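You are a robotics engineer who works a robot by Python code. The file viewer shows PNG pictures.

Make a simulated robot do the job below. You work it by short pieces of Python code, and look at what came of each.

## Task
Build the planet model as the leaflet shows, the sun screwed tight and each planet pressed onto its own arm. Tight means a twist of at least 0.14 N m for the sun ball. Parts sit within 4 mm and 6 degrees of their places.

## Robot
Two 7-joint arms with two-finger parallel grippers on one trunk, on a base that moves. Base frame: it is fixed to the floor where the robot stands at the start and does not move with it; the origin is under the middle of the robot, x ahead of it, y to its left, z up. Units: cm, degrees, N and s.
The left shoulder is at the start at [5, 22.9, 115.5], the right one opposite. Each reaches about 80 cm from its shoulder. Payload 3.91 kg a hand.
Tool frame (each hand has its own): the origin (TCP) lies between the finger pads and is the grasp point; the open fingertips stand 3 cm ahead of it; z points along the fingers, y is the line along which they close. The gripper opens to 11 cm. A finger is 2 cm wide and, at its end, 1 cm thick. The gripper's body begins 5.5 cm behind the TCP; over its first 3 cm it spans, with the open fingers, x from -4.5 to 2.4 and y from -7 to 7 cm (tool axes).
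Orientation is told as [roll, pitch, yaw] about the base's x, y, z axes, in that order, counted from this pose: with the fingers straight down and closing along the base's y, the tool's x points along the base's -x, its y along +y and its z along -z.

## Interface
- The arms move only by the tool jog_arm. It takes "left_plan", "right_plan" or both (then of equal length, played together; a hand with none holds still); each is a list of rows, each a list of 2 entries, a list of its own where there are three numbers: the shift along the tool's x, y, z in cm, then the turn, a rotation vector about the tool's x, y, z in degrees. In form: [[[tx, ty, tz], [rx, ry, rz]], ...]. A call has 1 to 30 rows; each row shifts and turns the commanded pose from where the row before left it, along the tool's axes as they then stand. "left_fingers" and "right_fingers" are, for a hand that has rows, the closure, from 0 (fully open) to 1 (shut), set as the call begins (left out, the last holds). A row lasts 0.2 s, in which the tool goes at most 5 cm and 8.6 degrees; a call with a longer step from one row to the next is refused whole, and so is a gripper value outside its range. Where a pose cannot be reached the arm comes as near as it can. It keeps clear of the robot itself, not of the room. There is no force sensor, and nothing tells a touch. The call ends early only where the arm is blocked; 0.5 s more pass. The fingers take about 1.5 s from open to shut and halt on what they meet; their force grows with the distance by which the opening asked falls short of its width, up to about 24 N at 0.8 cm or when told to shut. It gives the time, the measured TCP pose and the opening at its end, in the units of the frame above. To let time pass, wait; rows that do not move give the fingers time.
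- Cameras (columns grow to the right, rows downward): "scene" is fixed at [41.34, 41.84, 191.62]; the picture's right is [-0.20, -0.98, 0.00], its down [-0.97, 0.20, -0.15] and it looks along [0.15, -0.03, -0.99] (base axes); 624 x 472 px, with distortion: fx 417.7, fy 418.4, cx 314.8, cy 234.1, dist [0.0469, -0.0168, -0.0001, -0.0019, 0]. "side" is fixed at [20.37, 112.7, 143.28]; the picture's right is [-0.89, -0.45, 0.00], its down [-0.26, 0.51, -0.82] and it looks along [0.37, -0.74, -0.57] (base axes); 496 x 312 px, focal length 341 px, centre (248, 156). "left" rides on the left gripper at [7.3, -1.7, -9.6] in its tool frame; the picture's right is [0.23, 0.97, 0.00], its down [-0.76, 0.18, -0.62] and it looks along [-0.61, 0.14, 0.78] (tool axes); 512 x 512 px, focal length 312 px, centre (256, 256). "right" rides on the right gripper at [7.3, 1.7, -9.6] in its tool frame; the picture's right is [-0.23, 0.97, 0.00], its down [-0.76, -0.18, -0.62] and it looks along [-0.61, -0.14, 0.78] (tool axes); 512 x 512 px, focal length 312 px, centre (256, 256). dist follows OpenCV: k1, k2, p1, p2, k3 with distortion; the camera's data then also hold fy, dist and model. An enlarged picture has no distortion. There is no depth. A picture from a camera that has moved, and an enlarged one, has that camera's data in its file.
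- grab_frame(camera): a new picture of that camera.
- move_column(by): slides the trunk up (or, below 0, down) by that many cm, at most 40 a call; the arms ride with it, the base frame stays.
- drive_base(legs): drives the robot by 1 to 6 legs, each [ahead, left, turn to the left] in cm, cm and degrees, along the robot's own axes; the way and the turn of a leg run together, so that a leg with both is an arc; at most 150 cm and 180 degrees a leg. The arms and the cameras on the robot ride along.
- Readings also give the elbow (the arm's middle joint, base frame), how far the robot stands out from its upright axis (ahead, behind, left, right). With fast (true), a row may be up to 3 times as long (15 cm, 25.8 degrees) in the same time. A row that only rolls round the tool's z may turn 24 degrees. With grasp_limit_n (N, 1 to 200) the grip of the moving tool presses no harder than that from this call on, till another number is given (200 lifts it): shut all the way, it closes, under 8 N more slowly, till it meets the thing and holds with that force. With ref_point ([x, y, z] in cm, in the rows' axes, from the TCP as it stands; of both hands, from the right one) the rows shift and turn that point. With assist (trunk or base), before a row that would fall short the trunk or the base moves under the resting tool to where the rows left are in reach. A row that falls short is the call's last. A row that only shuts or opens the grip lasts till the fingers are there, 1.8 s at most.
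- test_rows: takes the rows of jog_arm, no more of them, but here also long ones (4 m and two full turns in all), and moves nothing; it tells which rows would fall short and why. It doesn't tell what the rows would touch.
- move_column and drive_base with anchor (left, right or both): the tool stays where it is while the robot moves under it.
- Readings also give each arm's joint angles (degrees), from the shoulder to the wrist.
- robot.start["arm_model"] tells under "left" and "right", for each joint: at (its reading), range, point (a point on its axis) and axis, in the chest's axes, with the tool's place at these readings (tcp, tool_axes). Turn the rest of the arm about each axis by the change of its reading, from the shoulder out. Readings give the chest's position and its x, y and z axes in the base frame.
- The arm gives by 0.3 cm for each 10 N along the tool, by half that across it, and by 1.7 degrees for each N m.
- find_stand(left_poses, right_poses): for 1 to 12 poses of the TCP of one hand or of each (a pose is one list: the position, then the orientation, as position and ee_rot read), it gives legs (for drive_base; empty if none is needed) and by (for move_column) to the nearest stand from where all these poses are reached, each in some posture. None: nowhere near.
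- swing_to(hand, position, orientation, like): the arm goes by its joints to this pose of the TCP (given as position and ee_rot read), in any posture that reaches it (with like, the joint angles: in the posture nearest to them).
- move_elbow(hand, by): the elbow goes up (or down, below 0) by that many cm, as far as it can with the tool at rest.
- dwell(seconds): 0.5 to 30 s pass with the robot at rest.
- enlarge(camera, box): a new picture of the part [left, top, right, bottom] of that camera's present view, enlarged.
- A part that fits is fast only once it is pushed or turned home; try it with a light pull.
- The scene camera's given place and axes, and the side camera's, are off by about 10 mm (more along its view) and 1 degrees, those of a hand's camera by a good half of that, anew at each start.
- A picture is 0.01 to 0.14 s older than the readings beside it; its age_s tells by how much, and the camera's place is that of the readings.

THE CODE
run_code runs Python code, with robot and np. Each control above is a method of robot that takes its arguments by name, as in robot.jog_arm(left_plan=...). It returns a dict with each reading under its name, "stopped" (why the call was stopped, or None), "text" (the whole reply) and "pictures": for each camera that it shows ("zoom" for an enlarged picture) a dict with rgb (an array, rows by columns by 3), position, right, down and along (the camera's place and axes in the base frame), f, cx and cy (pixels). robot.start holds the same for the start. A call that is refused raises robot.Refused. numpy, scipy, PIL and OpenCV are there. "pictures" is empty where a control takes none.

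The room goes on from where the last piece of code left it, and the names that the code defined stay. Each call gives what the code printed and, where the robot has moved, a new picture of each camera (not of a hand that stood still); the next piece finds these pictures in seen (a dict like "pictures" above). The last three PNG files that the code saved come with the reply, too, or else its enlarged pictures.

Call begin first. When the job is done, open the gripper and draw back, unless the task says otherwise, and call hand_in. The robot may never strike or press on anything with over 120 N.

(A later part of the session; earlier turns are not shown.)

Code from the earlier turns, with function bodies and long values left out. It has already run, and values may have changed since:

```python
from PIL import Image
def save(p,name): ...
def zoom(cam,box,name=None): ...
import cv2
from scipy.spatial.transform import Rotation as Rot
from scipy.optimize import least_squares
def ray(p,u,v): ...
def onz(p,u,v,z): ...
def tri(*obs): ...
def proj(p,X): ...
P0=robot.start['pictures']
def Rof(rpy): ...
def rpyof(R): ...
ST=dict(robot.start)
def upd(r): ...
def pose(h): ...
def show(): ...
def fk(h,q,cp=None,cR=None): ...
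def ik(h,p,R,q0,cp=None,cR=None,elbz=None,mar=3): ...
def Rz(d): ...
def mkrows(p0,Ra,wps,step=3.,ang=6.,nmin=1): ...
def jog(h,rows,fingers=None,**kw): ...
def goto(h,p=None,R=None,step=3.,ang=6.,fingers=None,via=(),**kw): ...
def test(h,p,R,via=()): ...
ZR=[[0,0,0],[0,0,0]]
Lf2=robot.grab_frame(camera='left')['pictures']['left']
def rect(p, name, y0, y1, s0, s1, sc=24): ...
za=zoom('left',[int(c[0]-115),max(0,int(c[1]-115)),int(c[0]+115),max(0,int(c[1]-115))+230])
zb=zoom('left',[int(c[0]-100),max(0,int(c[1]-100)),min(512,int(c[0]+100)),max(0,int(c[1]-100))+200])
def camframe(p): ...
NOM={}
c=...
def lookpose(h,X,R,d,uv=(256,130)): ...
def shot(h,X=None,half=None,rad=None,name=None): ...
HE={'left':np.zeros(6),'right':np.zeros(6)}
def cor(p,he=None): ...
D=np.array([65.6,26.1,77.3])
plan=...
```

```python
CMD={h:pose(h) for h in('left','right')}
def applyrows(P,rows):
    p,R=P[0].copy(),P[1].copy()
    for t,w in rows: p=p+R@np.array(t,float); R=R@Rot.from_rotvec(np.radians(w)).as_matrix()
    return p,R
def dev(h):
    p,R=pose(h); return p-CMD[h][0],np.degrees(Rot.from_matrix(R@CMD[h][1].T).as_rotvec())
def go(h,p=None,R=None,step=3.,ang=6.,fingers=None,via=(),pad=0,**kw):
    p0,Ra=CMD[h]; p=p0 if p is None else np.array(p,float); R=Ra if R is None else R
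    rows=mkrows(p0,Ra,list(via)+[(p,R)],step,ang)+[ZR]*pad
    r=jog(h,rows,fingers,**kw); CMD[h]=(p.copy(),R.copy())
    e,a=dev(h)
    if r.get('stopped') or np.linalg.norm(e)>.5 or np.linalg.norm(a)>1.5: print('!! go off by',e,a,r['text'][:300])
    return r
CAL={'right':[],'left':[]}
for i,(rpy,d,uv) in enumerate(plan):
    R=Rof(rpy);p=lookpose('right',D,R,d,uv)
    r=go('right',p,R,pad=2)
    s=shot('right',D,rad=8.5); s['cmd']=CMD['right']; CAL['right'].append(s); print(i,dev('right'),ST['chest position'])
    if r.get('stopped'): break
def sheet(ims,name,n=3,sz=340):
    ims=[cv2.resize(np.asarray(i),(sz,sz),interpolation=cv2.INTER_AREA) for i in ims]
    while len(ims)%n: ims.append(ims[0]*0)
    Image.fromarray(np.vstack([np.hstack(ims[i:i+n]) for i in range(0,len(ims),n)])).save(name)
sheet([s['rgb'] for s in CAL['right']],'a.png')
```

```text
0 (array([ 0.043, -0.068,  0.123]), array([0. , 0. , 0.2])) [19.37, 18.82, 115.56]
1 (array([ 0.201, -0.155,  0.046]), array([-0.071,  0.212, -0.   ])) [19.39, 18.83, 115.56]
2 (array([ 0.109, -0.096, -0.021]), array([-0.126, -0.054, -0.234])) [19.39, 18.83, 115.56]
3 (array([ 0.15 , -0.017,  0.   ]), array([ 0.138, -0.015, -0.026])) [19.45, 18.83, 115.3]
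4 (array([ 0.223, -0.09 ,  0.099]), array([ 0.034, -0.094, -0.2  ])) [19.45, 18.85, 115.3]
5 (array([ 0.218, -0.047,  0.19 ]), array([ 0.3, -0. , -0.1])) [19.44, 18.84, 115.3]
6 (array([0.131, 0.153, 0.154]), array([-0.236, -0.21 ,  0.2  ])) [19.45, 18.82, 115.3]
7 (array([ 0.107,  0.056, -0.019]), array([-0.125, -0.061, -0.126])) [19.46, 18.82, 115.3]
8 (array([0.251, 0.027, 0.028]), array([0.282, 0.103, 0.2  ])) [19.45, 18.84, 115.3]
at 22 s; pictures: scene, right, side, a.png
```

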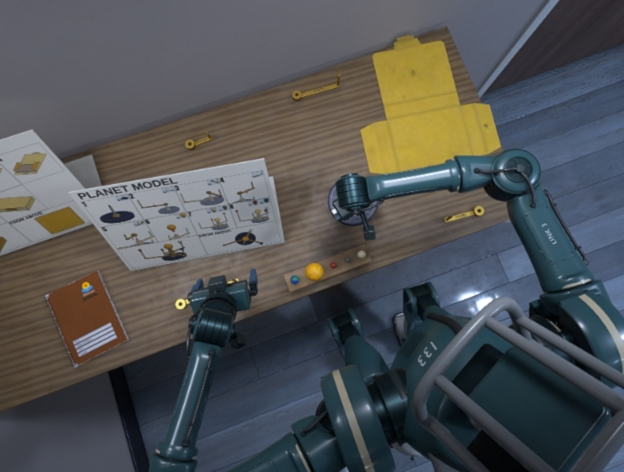

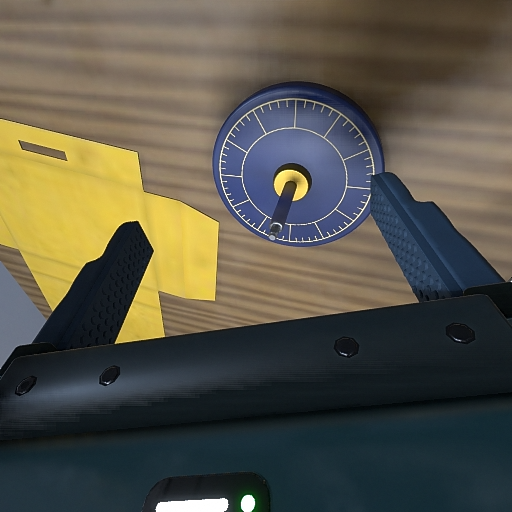

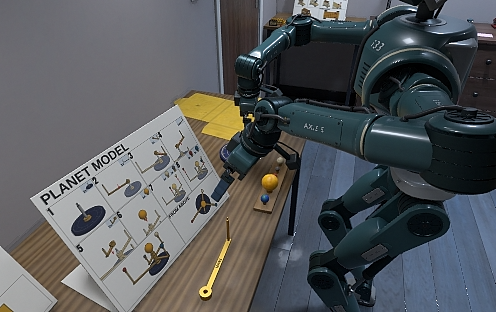

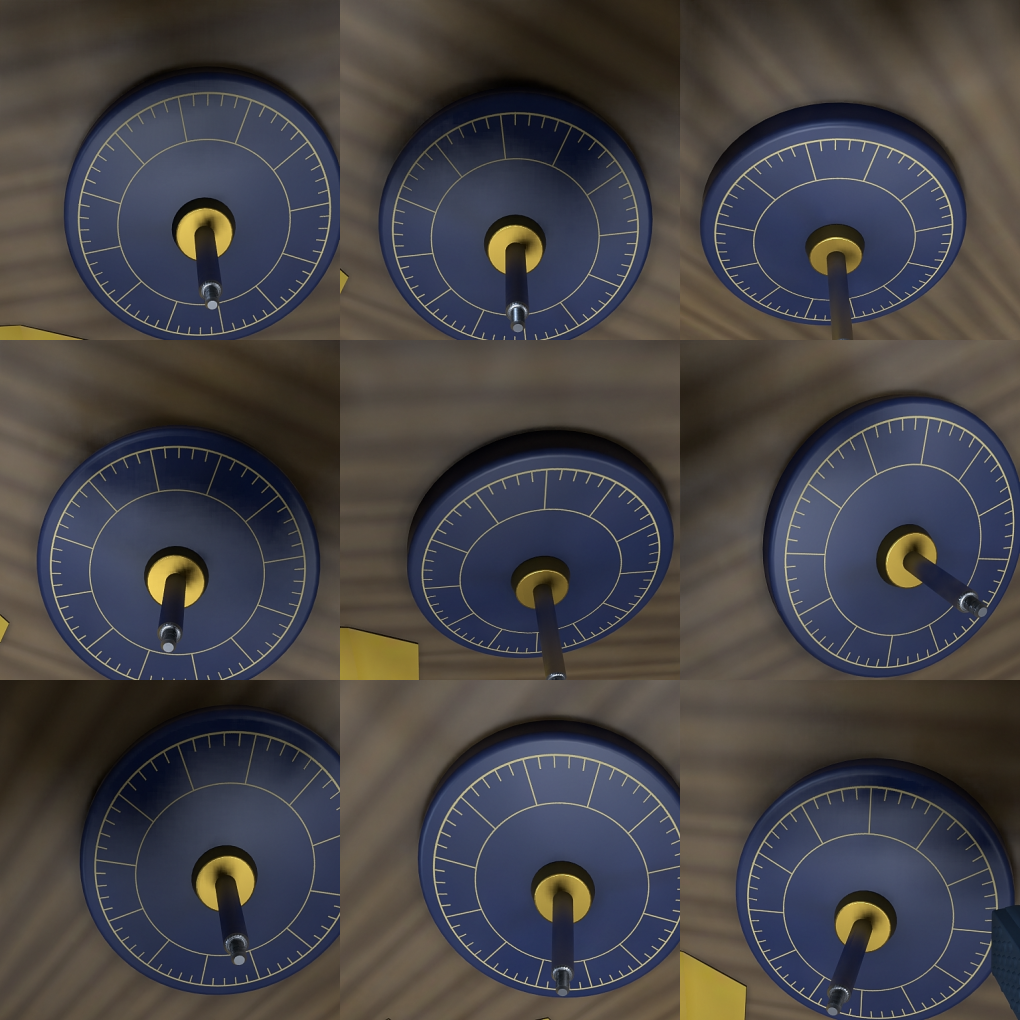

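```python
go('right',[56,-4,100],Rof([0,0,20]),via=[([62,20,100],Rof([0,0,20]))])
D=np.array([67.3,25.5,77.3])
go('left',[52,38,101],Rof([0,-10,-10]))
planL=[([0,0,-9],33,(256,140)),([0,0,-45],28,(256,140)),([0,-20,-70],28,(256,130)),([0,15,-40],30,(256,200)),([0,-25,-20],28,(256,110)),([-20,0,0],30,(256,140)),([0,0,30],28,(256,150)),([0,-15,20],34,(300,110)),([15,0,-20],28,(240,140))]
for i,(rpy,d,uv) in enumerate(planL):
    R=Rof(rpy);p=lookpose('left',D,R,d,uv)
    t=test('left',p,R)
    if 'every row' not in t: print(i,t); continue
    r=go('left',p,R,pad=2)
    s=shot('left',D,rad=9); s['cmd']=CMD['left']; CAL['left'].append(s); print(i,p,dev('left'),ST['chest position'],ST['left_elbow'])
    if r.get('stopped'): break
sheet([s['rgb'] for s in CAL['left']],'a.png'); show()
```

```text
0 [64.524 25.292 99.258] (array([-0.104, -0.002,  0.032]), array([ 0.198, -0.031, -0.1  ])) [19.4, 18.93, 115.55] [50.55, 51.42, 113.41]
1 [66.253 26.137 94.507] (array([ 0.037, -0.057,  0.023]), array([ 0.354,  0.212, -0.2  ])) [19.42, 18.9, 115.55] [50.45, 51.17, 111.47]
2 [64.998 31.475 93.529] (array([-0.028, -0.075,  0.031]), array([-0.096,  0.265, -0.103])) [19.42, 18.9, 115.93] [44.26, 61.35, 108.57]
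3 [64.801 25.574 95.417] (array([ 0.069,  0.006, -0.007]), array([-0.129, -0.153, -0.2  ])) [19.49, 18.86, 116.09] [51.38, 47.13, 113.98]
4 [61.104 27.981 93.864] (array([ 0.076, -0.031,  0.176]), array([-0.136,  0.156,  0.116])) [19.45, 18.82, 115.48] [45.81, 60.05, 110.04]
5 [65.502 31.632 95.402] (array([-0.182, -0.022,  0.238]), array([-0.2, -0.1, -0. ])) [19.4, 18.77, 115.82] [45.35, 60.37, 109.62]
6 [65.864 24.138 94.248] (array([-0.014,  0.092,  0.062]), array([ 0.1  , -0.173,  0.2  ])) [19.41, 18.79, 115.75] [50.79, 49.95, 112.38]
7 [ 63.651  19.611 100.07 ] (array([-0.071, -0.101,  0.1  ]), array([ 0.216, -0.028,  0.252])) [19.43, 18.79, 115.75] [51.21, 46.8, 116.38]
8 [64.721 22.761 94.155] (array([-0.151, -0.131,  0.095]), array([0.128, 0.06 , 0.3  ])) [19.5, 18.82, 115.37] [51.81, 45.51, 115.33]
t 44.3 base [19.14, 18.79, 9.2] chest [19.5, 18.82, 115.37] out [49.5, 29.5, 29.5, 58.7]
  left [64.57, 22.63, 94.25] [15.1, 0.1, -19.7] open 10.99 q [89.4, 1.2, -94.5, 81.8, 80.7, -97.4, 51.4] elb [51.81, 45.51, 115.33]
  right [56.16, -4.08, 100.06] [0.1, 0.0, 19.9] open 10.99 q [88.9, 75.4, -80.8, 132.1, -84.7, 96.2, -133.7] elb [42.75, -30.48, 115.68]
at 44 s; pictures: scene, right, left, side, a.png
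```

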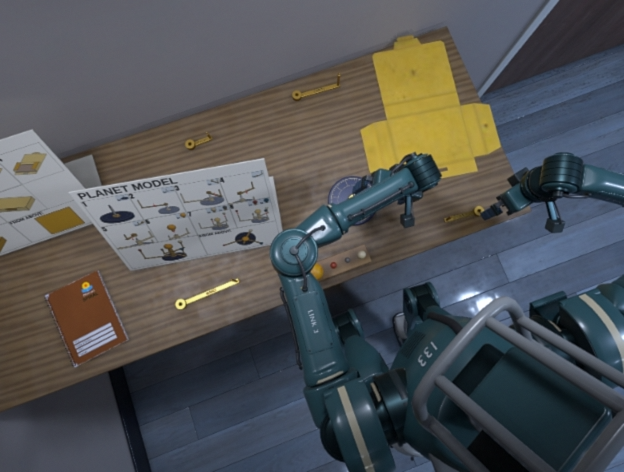

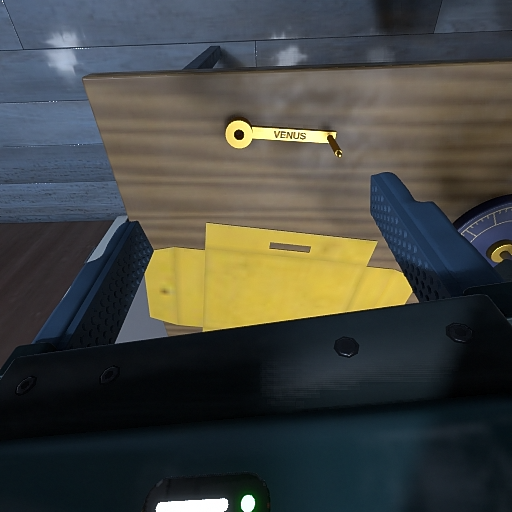

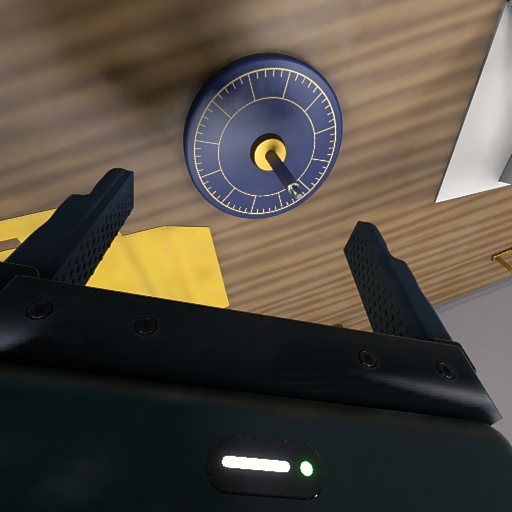

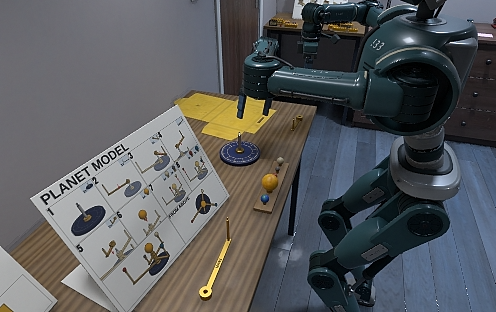

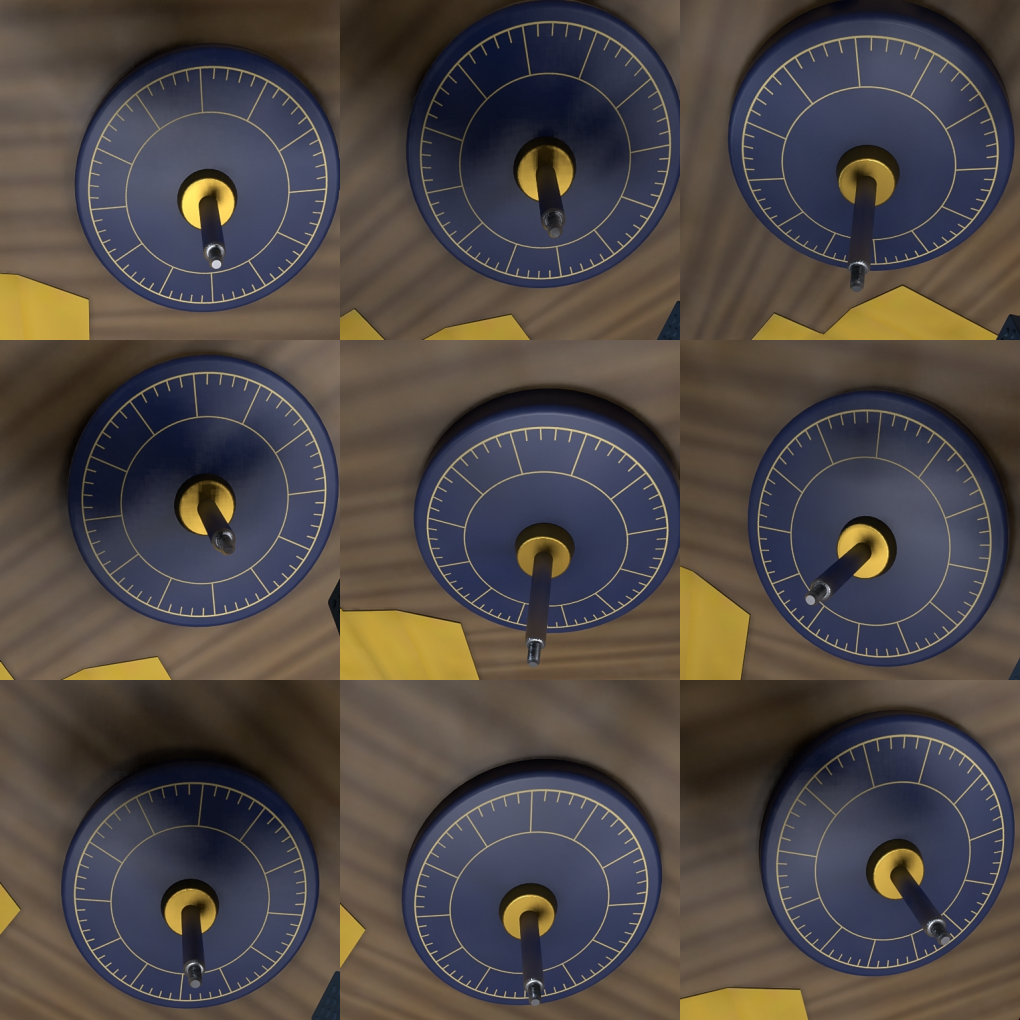

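```python
from scipy import ndimage as ndi
def linepix(p):
    im=p['rgb'].astype('f4'); r=im[...,0]+im[...,1]
    k=cv2.getStructuringElement(cv2.MORPH_ELLIPSE,(9,9))
    op=cv2.morphologyEx(im,cv2.MORPH_OPEN,k)
    th=r-op[...,0]-op[...,1]
    blue=(op[...,2]>op[...,0]*1.15+4)&(op[...,2]>op[...,1]*1.08)
    m=(th>55)&blue&(im[...,0]>im[...,2]*0.85)
    v,u=np.nonzero(m); return np.c_[u+.5,v+.5],th[m]
RIN,ROUT=4.34,6.3
def dialres(xy,rin=None,rout=None,minor=True):
    rin=RIN if rin is None else rin; rout=ROUT if rout is None else rout
    r=np.hypot(xy[:,0],xy[:,1]);a=np.degrees(np.arctan2(xy[:,1],xy[:,0]))
    c=[r-rin,r-rout]
    dm=r*np.radians((a+15)%30-15); c.append(np.where((r>rin+.1)&(r<rout-.1),dm,9))
    if minor: d5=r*np.radians((a+2.5)%5-2.5); c.append(np.where((r>rout-.55)&(r<rout-.12),d5,9))
    c=np.array(c); return c[np.abs(c).argmin(0),np.arange(len(r))]
def toplane(p,uv,c,M):
    d=np.c_[(uv[:,0]-p['cx'])/p['f'],(uv[:,1]-p['cy'])/p['f'],np.ones(len(uv))]@M.T
    return (c+d*(-c[2]/d[:,2:3]))[:,:2]
def fitdial(p,D,yaw,init=True,free_r=False,c0M0=None):
    # camera pose in dial frame
    c0,M0=camframe(p) if c0M0 is None else c0M0
    c0=Rz(-yaw)@(c0-D);M0=Rz(-yaw)@M0
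    uv,w=linepix(p)
    if len(uv)>5000: i=np.random.RandomState(0).choice(len(uv),5000,replace=False);uv,w=uv[i],w[i]
    def cam(x):
        Q=Rot.from_rotvec(np.radians(x[3:6])).as_matrix(); return Q@c0+x[:3],Q@M0
    xy=toplane(p,uv,c0,M0); x=np.zeros(6)
    if init:
        best=None
        sub=xy[::8]
        for s in(.94,.97,1,1.03,1.06):
          for dx in np.arange(-3,3.01,.2):
            for dy in np.arange(-3,3.01,.2):
                r=np.hypot(sub[:,0]+dx,sub[:,1]+dy)*s;sc=(np.minimum(abs(r-RIN),abs(r-ROUT))<.15).sum()
                if best is None or sc>best[0]: best=(sc,dx,dy,s)
        x[0],x[1]=best[1:3]
    for fs,mi in((.3,False),(.1,False),(.04,True)):
        x=least_squares(lambda x:dialres(toplane(p,uv,*cam(x)),minor=mi),x,loss='cauchy',f_scale=fs).x
    res=dialres(toplane(p,uv,*cam(x))); ok=abs(res)<.09
    ww=np.sqrt(w[ok]/w[ok].mean())
    if free_r:
        s=least_squares(lambda y:ww*dialres(toplane(p,uv[ok],*cam(y)),rin=y[6]),np.r_[x,RIN]);x=s.x[:6];print('rin',s.x[6].round(4),end=' ')
    else: x=least_squares(lambda y:ww*dialres(toplane(p,uv[ok],*cam(y))),x).x
    res=dialres(toplane(p,uv,*cam(x)))
    return cam(x),ok.mean(),res[ok].std(),x
for h in CAL:
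    for s in CAL[h]:
        cm,okf,sd,x=fitdial(s,np.array([67.3,25.3,77.5]),9.5,free_r=True); s['cm']=cm; print(h,round(okf,2),round(sd,3),x)
```

```text
rin 4.34 right 0.81 0.033 [-1.245 -2.165 -1.063 -0.395  0.447  0.745]
rin 4.3364 right 0.81 0.033 [-1.432 -2.65  -1.155 -0.361 -0.196  0.754]
rin 4.34 right 0.38 0.047 [ 0.187  0.132 -4.468  1.909 -7.577 -2.344]
rin 4.3372 right 0.8 0.034 [-1.234 -2.439 -1.019 -0.08  -0.156  0.751]
rin 4.338 right 0.86 0.033 [-1.66  -2.544 -1.368 -0.64  -0.214  0.48 ]
rin 4.3381 right 0.81 0.033 [-1.421 -2.532 -1.099 -0.499 -0.154  0.725]
rin 4.3385 right 0.84 0.033 [-1.066 -1.981 -1.098 -0.409  0.256  0.746]
rin 4.338 right 0.84 0.034 [-1.306 -1.926 -1.134 -0.538  0.201  0.592]
rin 4.3384 right 0.83 0.034 [-1.435 -2.19  -1.183 -0.434  0.102  0.901]
rin 4.3374 left 0.76 0.038 [-1.578 -2.035 -0.305 -0.167  0.191  0.125]
rin 4.3375 left 0.82 0.034 [-1.035 -1.727 -0.464  0.162  0.235  0.453]
rin 4.3378 left 0.85 0.037 [-0.669 -1.13  -0.923  0.386  0.217  0.46 ]
rin 4.3377 left 0.79 0.035 [-0.875 -1.853 -0.208  0.5    0.175  0.389]
rin 4.3385 left 0.86 0.039 [-1.94  -1.713 -0.92  -0.015  0.415  0.425]
rin 4.3399 left 0.82 0.037 [-1.536 -1.622 -0.648  0.157  0.552  0.377]
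rin 4.3358 left 0.81 0.037 [-1.815 -2.698 -0.558 -0.192  0.401  0.44 ]
rin 4.3374 left 0.83 0.039 [-2.179 -2.564 -0.629 -0.154  0.408  0.524]
rin 4.3384 left 0.84 0.037 [-1.674 -2.166 -0.273 -0.084  0.231  0.555]
at 44 s; pictures: none, as the robot has not moved
```

```python
s=CAL['right'][2]; cm,okf,sd,x=fitdial(s,np.array([68.5,27.8,78.5]),9.0); s['cm']=cm; print(okf,sd,x)
# nominal mount from averages
for h in CAL:
    ts=[s['cmd'][1].T@(camframe(s)[0]-s['cmd'][0]) for s in CAL[h]]; Ms=Rot.from_matrix([s['cmd'][1].T@camframe(s)[1] for s in CAL[h]])
    print(h,np.mean(ts,0),np.std(ts,0)); print(Ms.mean().as_matrix(), np.degrees((Ms*Ms.mean().inv()).as_rotvec()).std(0))
    NOM[h]=(np.array([7.3,-1.7 if h=='left' else 1.7,-9.6]),Ms.mean().as_matrix())
def toolsrc(s,src):
    h=s['hand']
    if src=='cmd': return s['cmd']
    if src=='tcp': return s['tcp']
    c,M=camframe(s);R=M@NOM[h][1].T;pc=(c-R@NOM[h][0],R)
    if src=='cam': return pc
    return (pc[0]+s['tcp'][0])/2,Rot.from_matrix([pc[1],s['tcp'][1]]).mean().as_matrix()
def hefit(src,verbose=True):
    def f(x,full=False):
        Dp=x[:3];Rd=Rz(x[3]);sc=x[4];out=[]
        for j,h in enumerate(('left','right')):
            t=NOM[h][0]+x[5+6*j:8+6*j];Mh=NOM[h][1]@Rot.from_rotvec(np.radians(x[8+6*j:11+6*j])).as_matrix()
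            off=x[17+3*j:20+3*j] if src=='cmd' else np.zeros(3)
            for s in CAL[h]:
                c=Dp+Rd@s['cm'][0]*sc;M=Rd@s['cm'][1]
                p,R=toolsrc(s,src); p=p+off
                # where the dial is seen from this tool pose
                cw=p+R@t;Mw=R@Mh
                Q=Mw@M.T
                out.append(np.r_[cw+Q@(Dp-c)-Dp,np.degrees(Rot.from_matrix(Q).as_rotvec())*.5])
        out=np.array(out)
        return out if full else np.r_[out.ravel(),x[17:]*.7]
    x0=np.zeros(23);x0[:5]=[68.5,27.5,78,9.5,1]
    s=least_squares(f,x0);o=f(s.x,True)
    if verbose:
        cov=np.linalg.pinv(s.jac.T@s.jac)*np.mean(s.fun**2)
        print(src,'D',s.x[:5],'\n L',s.x[5:11],'\n R',s.x[11:17],'off',s.x[17:],'\n rms',np.sqrt((o**2).mean(0)),'\n sd',np.sqrt(np.diag(cov))[:17])
    return s.x,o
for src in('cmd','tcp','cam','avg'): x,o=hefit(src)
print(hefit('cmd',False)[1])
```

```text
0.8622 0.03390818492813385 [ 0.078 -0.834 -0.389 -0.344 -0.409  0.21 ]
right [ 7.101  1.576 -9.677] [0.108 0.144 0.099]
[[-0.227 -0.761 -0.608]
 [ 0.974 -0.178 -0.141]
 [-0.001 -0.624  0.781]] [0.192 0.105 0.116]
left [ 7.285 -1.694 -9.578] [0.063 0.109 0.09 ]
[[ 0.227 -0.762 -0.607]
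 [ 0.974  0.178  0.141]
 [ 0.    -0.623  0.782]] [0.133 0.162 0.167]
cmd D [67.49  27.903 79.317  9.585  0.992] 
 L [ 0.69   0.163 -1.224  0.36   0.37  -0.379] 
 R [ 0.512  0.245 -0.591 -0.053  0.224 -0.895] off [-0.085  0.047 -0.004  0.085 -0.047  0.004] 
 rms [0.079 0.047 0.065 0.08  0.082 0.103] 
 sd [0.085 0.085 0.11  0.138 0.006 0.081 0.064 0.162 0.051 0.104 0.11  0.082 0.065 0.156 0.051 0.105 0.109]
tcp D [67.573 27.862 79.414  9.414  0.986] 
 L [ 0.643  0.26  -1.073  0.353  0.219 -0.238] 
 R [ 0.414  0.226 -0.474 -0.033  0.075 -0.804] off [0. 0. 0. 0. 0. 0.] 
 rms [0.066 0.062 0.046 0.067 0.068 0.064] 
 sd [0.028 0.03  0.062 0.111 0.005 0.06  0.045 0.122 0.041 0.083 0.088 0.064 0.047 0.118 0.041 0.084 0.087]
cam D [67.63  27.961 79.491  9.487  0.985] 
 L [ 0.619  0.302 -1.217  0.354  0.305 -0.307] 
 R [ 0.429  0.334 -0.483 -0.062  0.167 -0.83 ] off [0. 0. 0. 0. 0. 0.] 
 rms [0.048 0.057 0.058 0.05  0.062 0.05 ] 
 sd [0.024 0.026 0.054 0.096 0.004 0.052 0.039 0.106 0.035 0.072 0.076 0.055 0.041 0.103 0.035 0.073 0.076]
avg D [67.602 27.911 79.452  9.45   0.986] 
 L [ 0.631  0.281 -1.146  0.353  0.262 -0.272] 
 R [ 0.422  0.28  -0.479 -0.047  0.121 -0.817] off [0. 0. 0. 0. 0. 0.] 
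 rms [0.043 0.045 0.032 0.055 0.062 0.054] 
 sd [0.022 0.023 0.049 0.088 0.004 0.048 0.036 0.097 0.032 0.066 0.069 0.05  0.037 0.093 0.032 0.066 0.069]
[[ 0.001 -0.033  0.07   0.034  0.1    0.241]
 [-0.073 -0.033 -0.004 -0.072 -0.056  0.123]
 [ 0.097  0.062  0.074  0.044 -0.093  0.028]
 [-0.116 -0.033  0.049 -0.027 -0.054  0.116]
 [ 0.01  -0.014 -0.05   0.044 -0.09  -0.108]
 [ 0.051  0.061 -0.077 -0.041  0.006 -0.087]
 [-0.051 -0.067 -0.002 -0.045  0.098 -0.09 ]
 [ 0.026  0.064 -0.049 -0.058  0.014 -0.132]
 [ 0.098 -0.029 -0.01  -0.018 -0.037 -0.054]
 [ 0.025  0.042 -0.092  0.094 -0.223 -0.082]
 [ 0.038  0.053  0.021  0.052 -0.057  0.017]
 [-0.039 -0.001  0.029  0.068  0.016  0.054]
 [ 0.042  0.043  0.078 -0.052  0.079  0.036]
 [-0.083  0.038 -0.084 -0.046  0.075  0.063]
 [-0.133 -0.047 -0.122 -0.095 -0.034  0.049]
 [-0.055  0.018  0.011  0.188  0.09  -0.025]
 [ 0.188 -0.037  0.094  0.033  0.004  0.041]
 [-0.025 -0.085  0.063 -0.171 -0.048 -0.19 ]]
at 44 s; pictures: none, as the robot has not moved
```

```python
xh,_=hefit('avg',False)
D=xh[:3].copy();DYAW=xh[3];RIN=4.338*xh[4];ROUT=6.3*xh[4]
for h in CAL:
    for s in CAL[h]: s['cm']=(s['cm'][0]*xh[4],s['cm'][1])
MT={h:(NOM[h][0]+xh[5+6*j:8+6*j],NOM[h][1]@Rot.from_rotvec(np.radians(xh[8+6*j:11+6*j])).as_matrix()) for j,h in enumerate(('left','right'))}
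print(MT)
def setcam(p,c,M):
    q=dict(p); q.update(position=c,right=M[:,0],down=M[:,1],along=M[:,2]); return q
def toolpose(s):
    if 'tcp' not in s: return toolsrc(s,'cam')
    return toolsrc(s,'avg')
def cor(s):
    p,R=toolpose(s); t,M=MT[s['hand']]; return setcam(s,p+R@t,R@M)
def intool(s):
    t,M=MT[s['hand']]; return setcam(s,t,M)
def bydial(s): return setcam(s,D+Rz(DYAW)@s['cm'][0],Rz(DYAW)@s['cm'][1])
def crop(p,c,half,sz=340,marks=(),circles=()):
    sc=sz/(2*half);A=np.array([[sc,0,-(c[0]-half-.5)*sc-.5],[0,sc,-(c[1]-half-.5)*sc-.5]])
    im=cv2.warpAffine(p['rgb'],A,(sz,sz),flags=cv2.INTER_CUBIC)
    for X in marks:
        u=(proj(p,X)-np.array(c)+half)*sc; cv2.drawMarker(im,(int(u[0]),int(u[1])),(255,0,0),cv2.MARKER_CROSS,8,1)
    for ci in circles:
        X,r=ci[:2];Rc=ci[2] if len(ci)>2 else np.eye(3)
        for a in np.linspace(0,2*np.pi,40,endpoint=False):
            u=(proj(p,np.array(X)+Rc@np.array([r*np.cos(a),r*np.sin(a),0]))-np.array(c)+half)*sc
            cv2.circle(im,(int(u[0]),int(u[1])),1,(255,0,0) if len(ci)<4 else ci[3],-1)
    return im
def ortho(p,O,ex,ey,w,hh,sc):
    # picture laid onto the plane through O; ex to the right, ey up
    xs=(np.arange(int(w*sc))+.5)/sc-w/2;ys=hh/2-(np.arange(int(hh*sc))+.5)/sc
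    X=np.array(O)+xs[None,:,None]*np.array(ex)+ys[:,None,None]*np.array(ey)-p['position']
    z=X@p['along'];u=p['cx']+p['f']*(X@p['right'])/z-.5;v=p['cy']+p['f']*(X@p['down'])/z-.5
    return cv2.remap(p['rgb'],u.astype('f4'),v.astype('f4'),cv2.INTER_CUBIC)
def sideview(p,O,w,hh,sc):
    d=np.array(O)-p['position'];d[2]=0;d/=np.linalg.norm(d);ex=np.cross(d,[0,0,1]);return ortho(p,O,ex,[0,0,1],w,hh,sc)
ims=[sideview(bydial(s),D+[0,0,4],3.5,10,100) for s in (CAL['left'][4],CAL['left'][2],CAL['left'][7],CAL['right'][5])]
Image.fromarray(np.hstack(ims)).save('a.png')
```

```text
{'left': (array([  7.931,  -1.419, -10.746]), array([[ 0.234, -0.764, -0.601],
       [ 0.972,  0.184,  0.145],
       [-0.   , -0.618,  0.786]])), 'right': (array([  7.722,   1.98 , -10.079]), array([[-0.215, -0.764, -0.609],
       [ 0.977, -0.164, -0.139],
       [ 0.007, -0.625,  0.781]]))}
at 44 s; pictures: a.png
```

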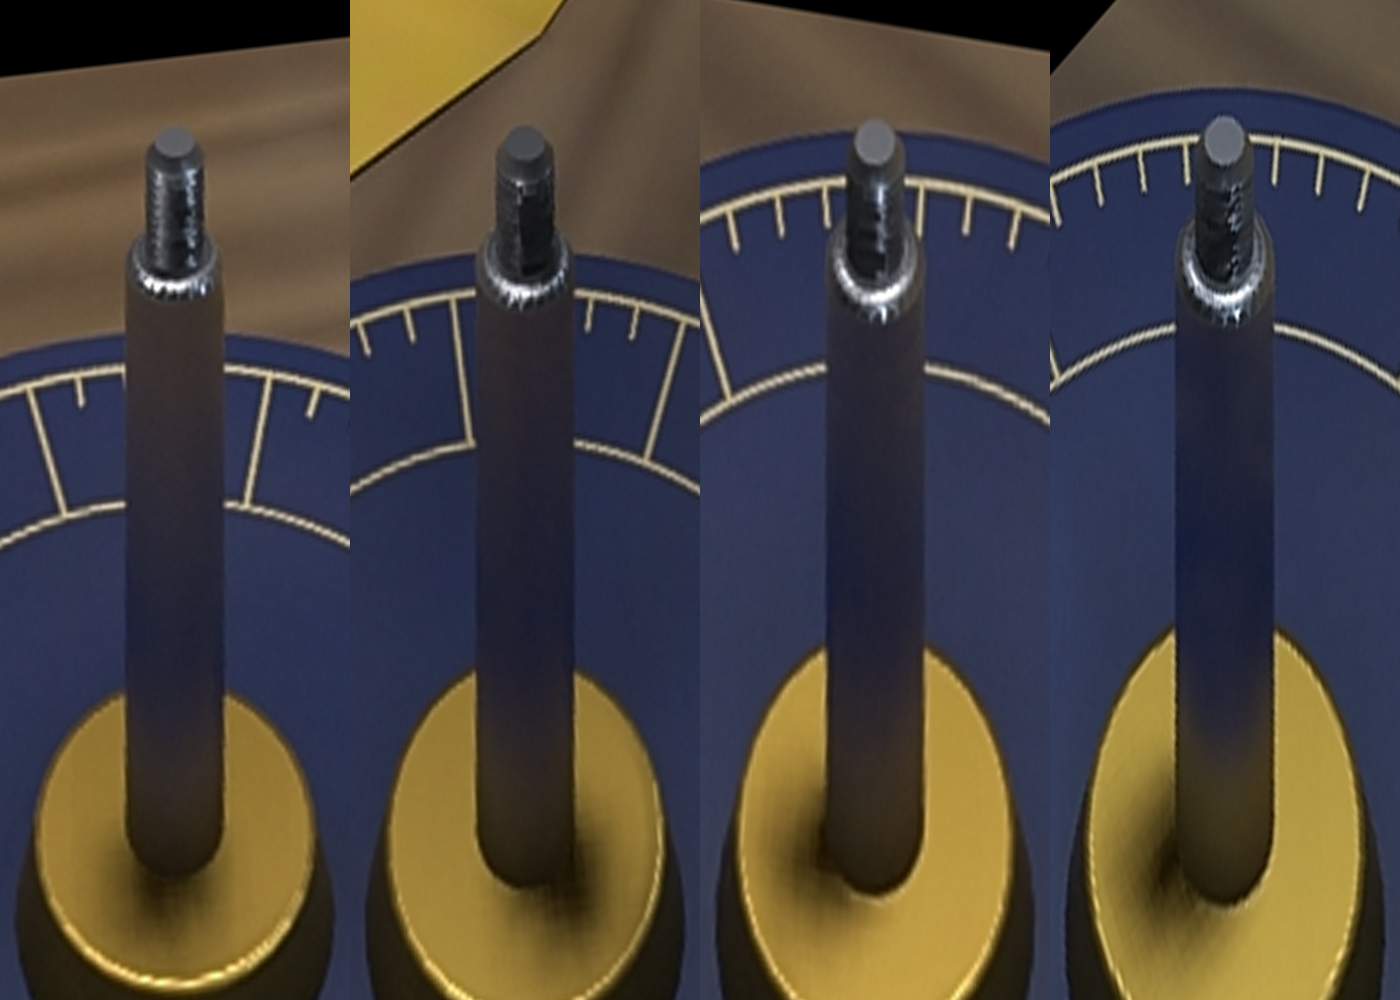

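```python
for h in MT: NOM[h]=NOM[h]
def lookpose(h,X,R,d,uv=(256,130)):
    t,M=MT[h]; v=np.array([(uv[0]-256)/311.5,(uv[1]-256)/311.5,1]);v/=np.linalg.norm(v)
    return np.array(X)-R@(t+M@v*d)
Mh=np.array([48.8,78.3,79.3]);Me=np.array([51.7,63.2,78.6])
go('left',[52,45,99],Rof([0,0,0]))
R=Rof([0,-25,10]);p=lookpose('left',(Mh+Me)/2,R,22,(256,120));print(p,test('left',p,R))
go('left',p,R,via=[([47,66,98],Rof([0,0,10]))],pad=2)
m1=shot('left',name='a.png')
m1h=shot('left',Mh,rad=3.5,name='b.png'); m1e=shot('left',Me+[0,0,3.5],rad=5,name='c.png');show()
```

```text
[48.105 70.492 89.577] every row is in reach
t 49.6 base [19.14, 18.79, 9.2] chest [19.41, 18.77, 114.99] out [38.8, 29.5, 59.3, 58.7]
  left [48.12, 70.56, 89.68] [-0.1, -24.9, 10.0] open 10.99 q [75.0, 101.4, -93.6, 119.2, 73.3, -49.5, 24.4] elb [11.81, 71.86, 115.78]
  right [56.15, -4.09, 100.04] [0.1, 0.0, 19.9] open 10.99 q [89.3, 75.3, -80.5, 132.0, -84.1, 96.7, -133.7] elb [42.27, -30.61, 115.4]
at 50 s; pictures: scene, left, side, a.png, b.png, c.png
```

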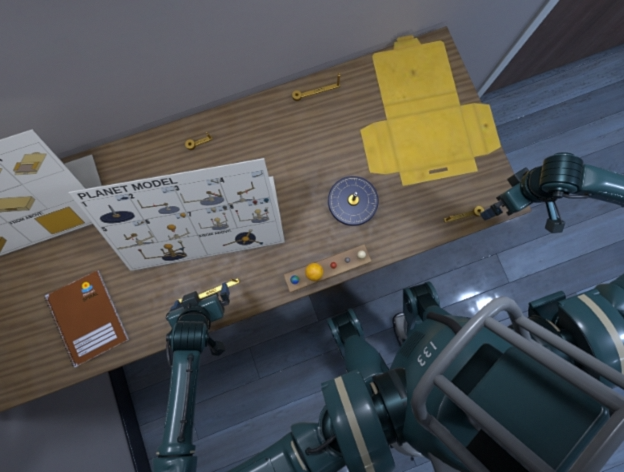

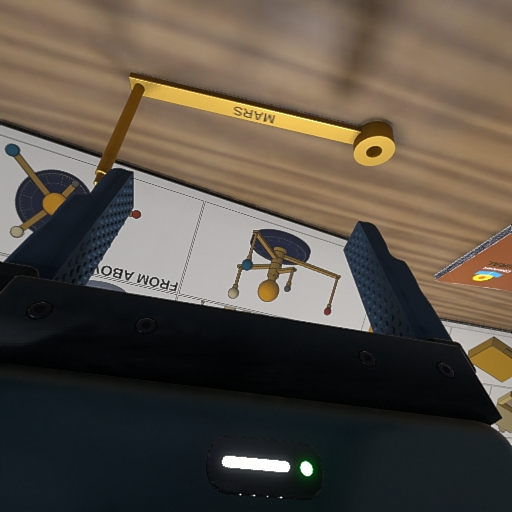

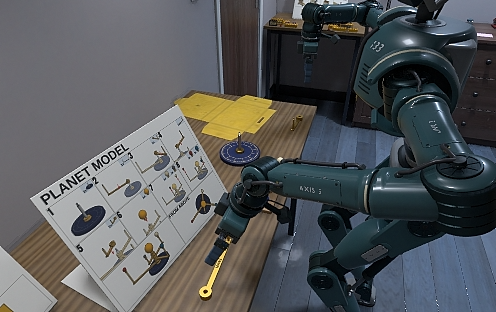

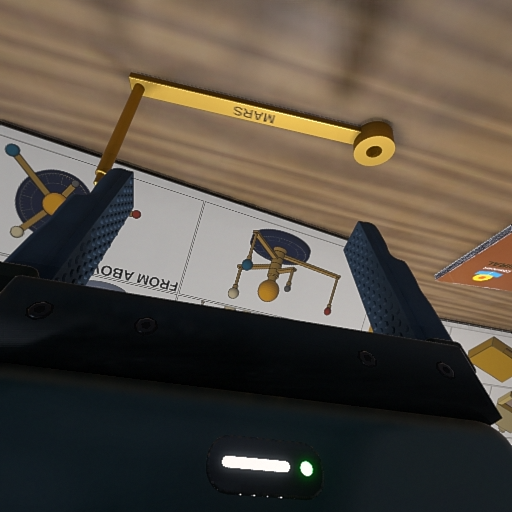

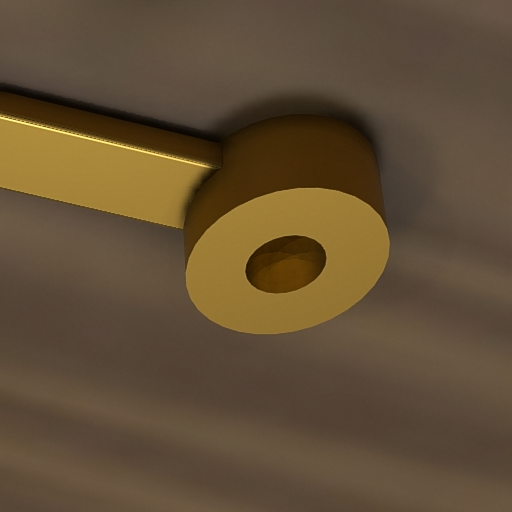

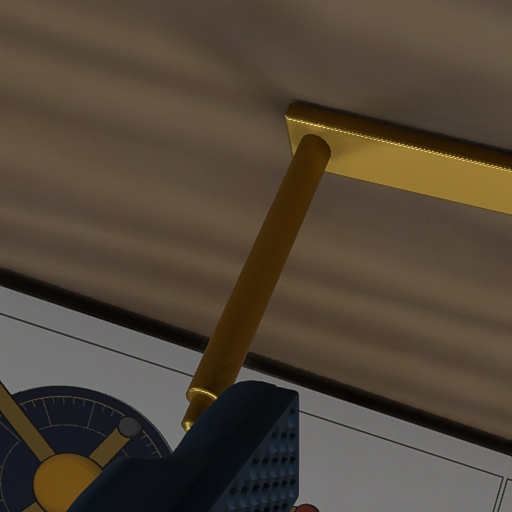

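```python
R=Rof([0,0,101]);p=np.array([49,77,92.]);print(test('left',p,R,via=[([48,74,95],Rof([0,0,20]))]))
go('left',p,R,via=[([48,74,95],Rof([0,0,20]))],fingers=0.5,pad=2)
m2=shot('left')
m2h=shot('left',Mh,rad=3.,name='b.png');show()
def edgepts(p,C,Rc,r,span=.25,n=120,a0=0,a1=360,sign=0,ch=None,thr=6):
    # strongest radial edge near a circle; returns pixel points
    im=p['rgb'].astype('f4'); g=im@np.array([.5,.5,0.],'f4') if ch is None else im@np.array(ch,'f4')
    g=cv2.GaussianBlur(g,(0,0),.8); out=[];ts=np.linspace(-span,span,81)
    for a in np.radians(np.linspace(a0,a1,n,endpoint=False)):
        e=Rc@np.array([np.cos(a),np.sin(a),0]);X=np.array(C)+(r+ts)[:,None]*e-p['position']
        z=X@p['along'];u=p['cx']+p['f']*(X@p['right'])/z;v=p['cy']+p['f']*(X@p['down'])/z
        if u.min()<2 or v.min()<2 or u.max()>im.shape[1]-2 or v.max()>im.shape[0]-2: continue
        pr=ndi.map_coordinates(g,[v-.5,u-.5],order=1);d=np.gradient(pr)/np.hypot(u[1]-u[0],v[1]-v[0])
        d=np.abs(d) if sign==0 else d*sign
        d=ndi.gaussian_filter1d(d,1.);i=d.argmax()
        if d[i]>thr and 0<i<80: out.append((u[i],v[i]))
    return np.array(out).reshape(-1,2)
def planeuv(p,uv,C,Rc):
    d=np.array(p['along'])+((uv[:,0]-p['cx'])/p['f'])[:,None]*p['right']+((uv[:,1]-p['cy'])/p['f'])[:,None]*p['down']
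    n=Rc[:,2];X=p['position']+d*(((np.array(C)-p['position'])@n)/(d@n))[:,None];return (X-C)@Rc[:,:2]
```

```text
every row is in reach
t 53.9 base [19.14, 18.79, 9.2] chest [19.42, 18.77, 114.99] out [44.2, 29.5, 58.9, 58.7]
  left [49.0, 77.03, 92.09] [-0.1, 0.2, 101.3] open 5.46 q [73.7, 86.9, -79.9, 92.5, 89.1, -83.7, 97.6] elb [19.19, 72.99, 114.7]
  right [56.15, -4.08, 100.03] [0.1, 0.0, 19.9] open 10.99 q [89.3, 75.3, -80.5, 132.0, -84.1, 96.7, -133.7] elb [42.27, -30.61, 115.4]
at 54 s; pictures: scene, left, side, b.png
```

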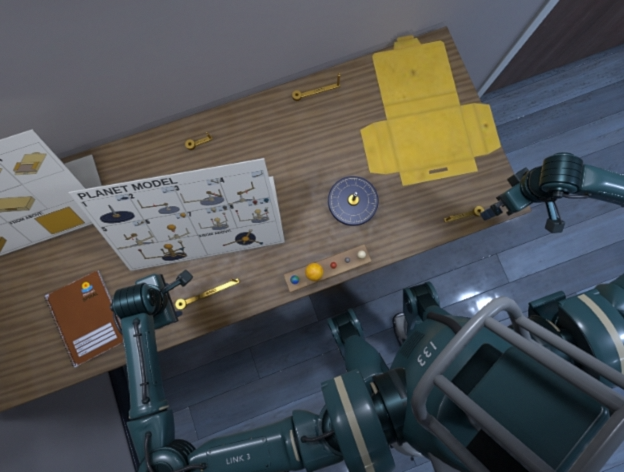

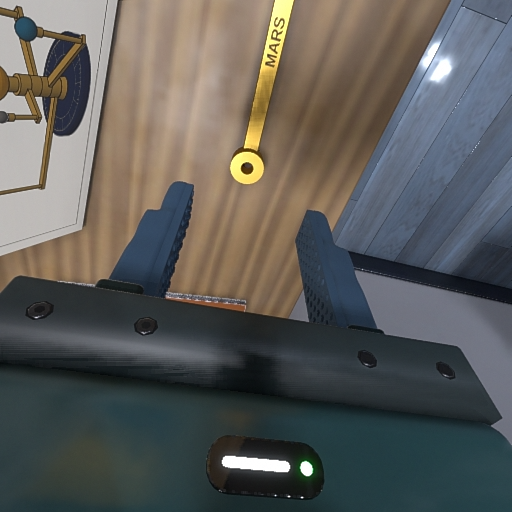

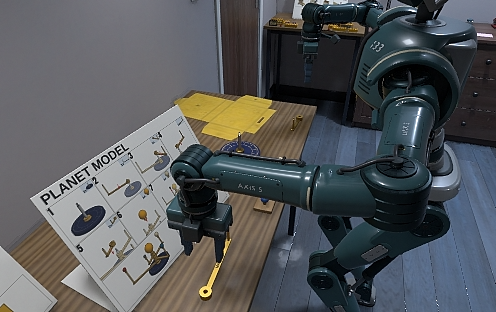

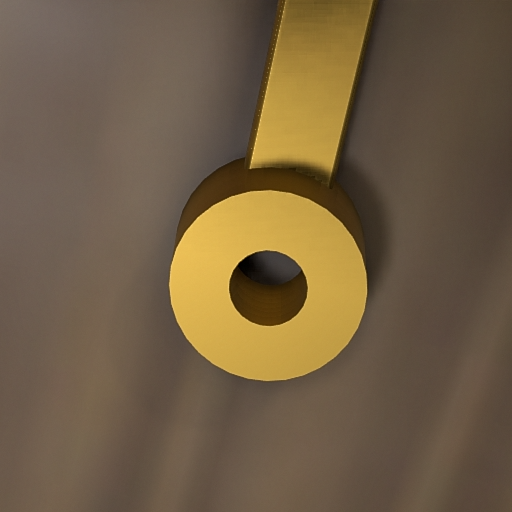

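```python
a,b=cor(m1h),cor(m2h)
C,e=tri((a,286,264),(b,268.5,288));print(C,e)
def fitcirc(p,C,r,Rc=np.eye(3),span=.25,sign=0,**kw):
    for sp in(span,.08):
        uv=edgepts(p,C,Rc,r,sp,sign=sign,**kw);xy=planeuv(p,uv,C,Rc)
        s=least_squares(lambda x:np.hypot(*(xy-x[:2]).T)-x[2],[0,0,r],loss='cauchy',f_scale=.01)
        C=np.array(C)+Rc[:,:2]@s.x[:2];r=s.x[2]
    return C,r,len(uv),np.median(abs(s.fun))
for p in(a,b): print(fitcirc(p,C,1.35,sign=-1),fitcirc(p,C,.54,sign=1))
# hub height from the hole's lower rim in b
Cm=fitcirc(b,C,1.35,sign=-1)[0]
ims=[crop(p,proj(p,Cm),150,500,circles=[(Cm,1.35),(Cm,.53),(Cm-[0,0,1.4],1.35,np.eye(3),(0,255,0)),(Cm-[0,0,1.4],.53,np.eye(3),(0,255,0))]) for p in(a,b)]
Image.fromarray(np.hstack(ims)).save('a.png')
e_=cor(m1e);print('rod foot',onz(e_,313,152,Cm[2]-1.0),'dir',np.degrees(np.arctan2(*(onz(e_,313,152,Cm[2]-1.0)-Cm)[1::-1])),np.linalg.norm((onz(e_,313,152,Cm[2]-1.0)-Cm)[:2]))
print('bar dir from top', np.degrees(np.arctan2(*(onz(cor(m2),284,0,Cm[2]-1.0)-Cm)[1::-1])))
F=onz(e_,313,152,Cm[2]-1.0)
Image.fromarray(sideview(e_,F+[0,0,4],4,10,100)).save('c.png')
```

```text
[48.535 78.56  79.587] [0.048 0.048]
(array([48.549, 78.622, 79.587]), np.float64(1.2901416313427239), 120, np.float64(0.0024738814314725355)) (array([48.549, 78.623, 79.587]), np.float64(0.5114808677160055), 120, np.float64(0.0016770543775025404))
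(array([48.551, 78.521, 79.587]), np.float64(1.287225663874039), 120, np.float64(0.001953246785246332)) (array([48.55 , 78.522, 79.587]), np.float64(0.5093818550971831), 120, np.float64(0.0019938531548527316))
rod foot [51.852 63.38  78.587] dir -77.70163589132878 15.496966693803492
bar dir from top -78.39333729994355
at 54 s; pictures: a.png, c.png
```

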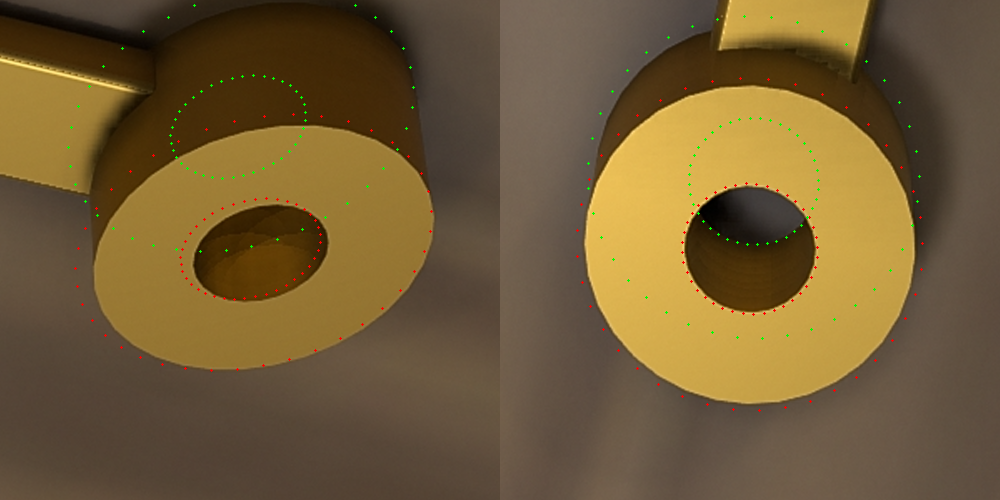

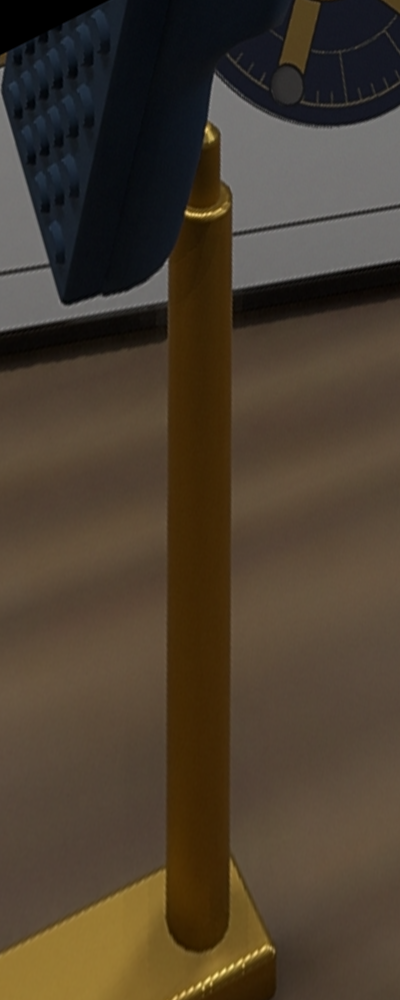

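```python
HR,HI,HH=1.295,.513,1.4
def hubfit(p,C,Rc=np.eye(3),tilt=False,arcs=((0,360),),span=.25):
    # pose of a hub's top face in p's frame, size known
    C=np.array(C,float)
    for sp in(span,.1,.05):
        uo=np.vstack([edgepts(p,C,Rc,HR,sp,a0=a,a1=b,sign=-1) for a,b in arcs]);ui=edgepts(p,C,Rc,HI,sp*.8,sign=1)
        def f(x):
            Rx=Rot.from_rotvec(Rc@np.radians([x[3],x[4],0])).as_matrix()@Rc
            return np.r_[np.hypot(*planeuv(p,uo,C+x[:3],Rx).T)-HR,np.hypot(*planeuv(p,ui,C+x[:3],Rx).T)-HI,x[3:]*(1e-4 if tilt and sp<.2 else 1)]
        s=least_squares(f,np.zeros(5),loss='cauchy',f_scale=.008)
        Rc=Rot.from_rotvec(Rc@np.radians([s.x[3],s.x[4],0])).as_matrix()@Rc;C=C+s.x[:3]
    return C,Rc,np.median(abs(s.fun)),(abs(s.fun)<.015).mean()
print(hubfit(b,Cm,tilt=True))
R=Rof([0,0,101.9]);go('left',[48.55,78.55,84.5],R,fingers=0.6,step=2,pad=2)
m3=shot('left',Cm,rad=3.6,name='b.png');c3=cor(m3)
C3,Rc,e,fr=hubfit(c3,Cm,tilt=True);print(C3,Rc[:,2],e,fr);tp=toolpose(m3);print('in tool',tp[1].T@(C3-tp[0]),dev('left'));show()
it=intool(m3);w=m3['opening']/2
Image.fromarray(crop(it,(256,256),256,900,marks=[[x,y,z] for x in(-1,1) for y in(-w,w) for z in(0,1,2,3)])).save('a.png')
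```

```text
(array([48.528, 78.579, 79.435]), array([[ 1.   , -0.   , -0.001],
       [-0.   ,  1.   , -0.003],
       [ 0.001,  0.003,  1.   ]]), np.float64(0.0017574077520139397), np.float64(1.0))
[48.513 78.582 79.484] [-0.    -0.006  1.   ] 0.001732673276698904 1.0
in tool [-0.048 -0.014  4.995] (array([0.01, 0.01, 0.09]), array([-0.314,  0.037, -0.2  ]))
t 55.3 base [19.14, 18.79, 9.2] chest [19.42, 18.78, 114.99] out [44.0, 29.5, 59.5, 58.7]
  left [48.56, 78.56, 84.59] [0.1, 0.3, 101.7] open 4.35 q [65.6, 84.1, -84.2, 86.2, 89.0, -71.3, 94.6] elb [20.52, 73.14, 113.15]
  right [56.15, -4.08, 100.03] [0.1, 0.0, 19.9] open 10.99 q [89.3, 75.3, -80.5, 132.0, -84.1, 96.7, -133.7] elb [42.27, -30.61, 115.4]
at 55 s; pictures: scene, left, side, b.png, a.png
```

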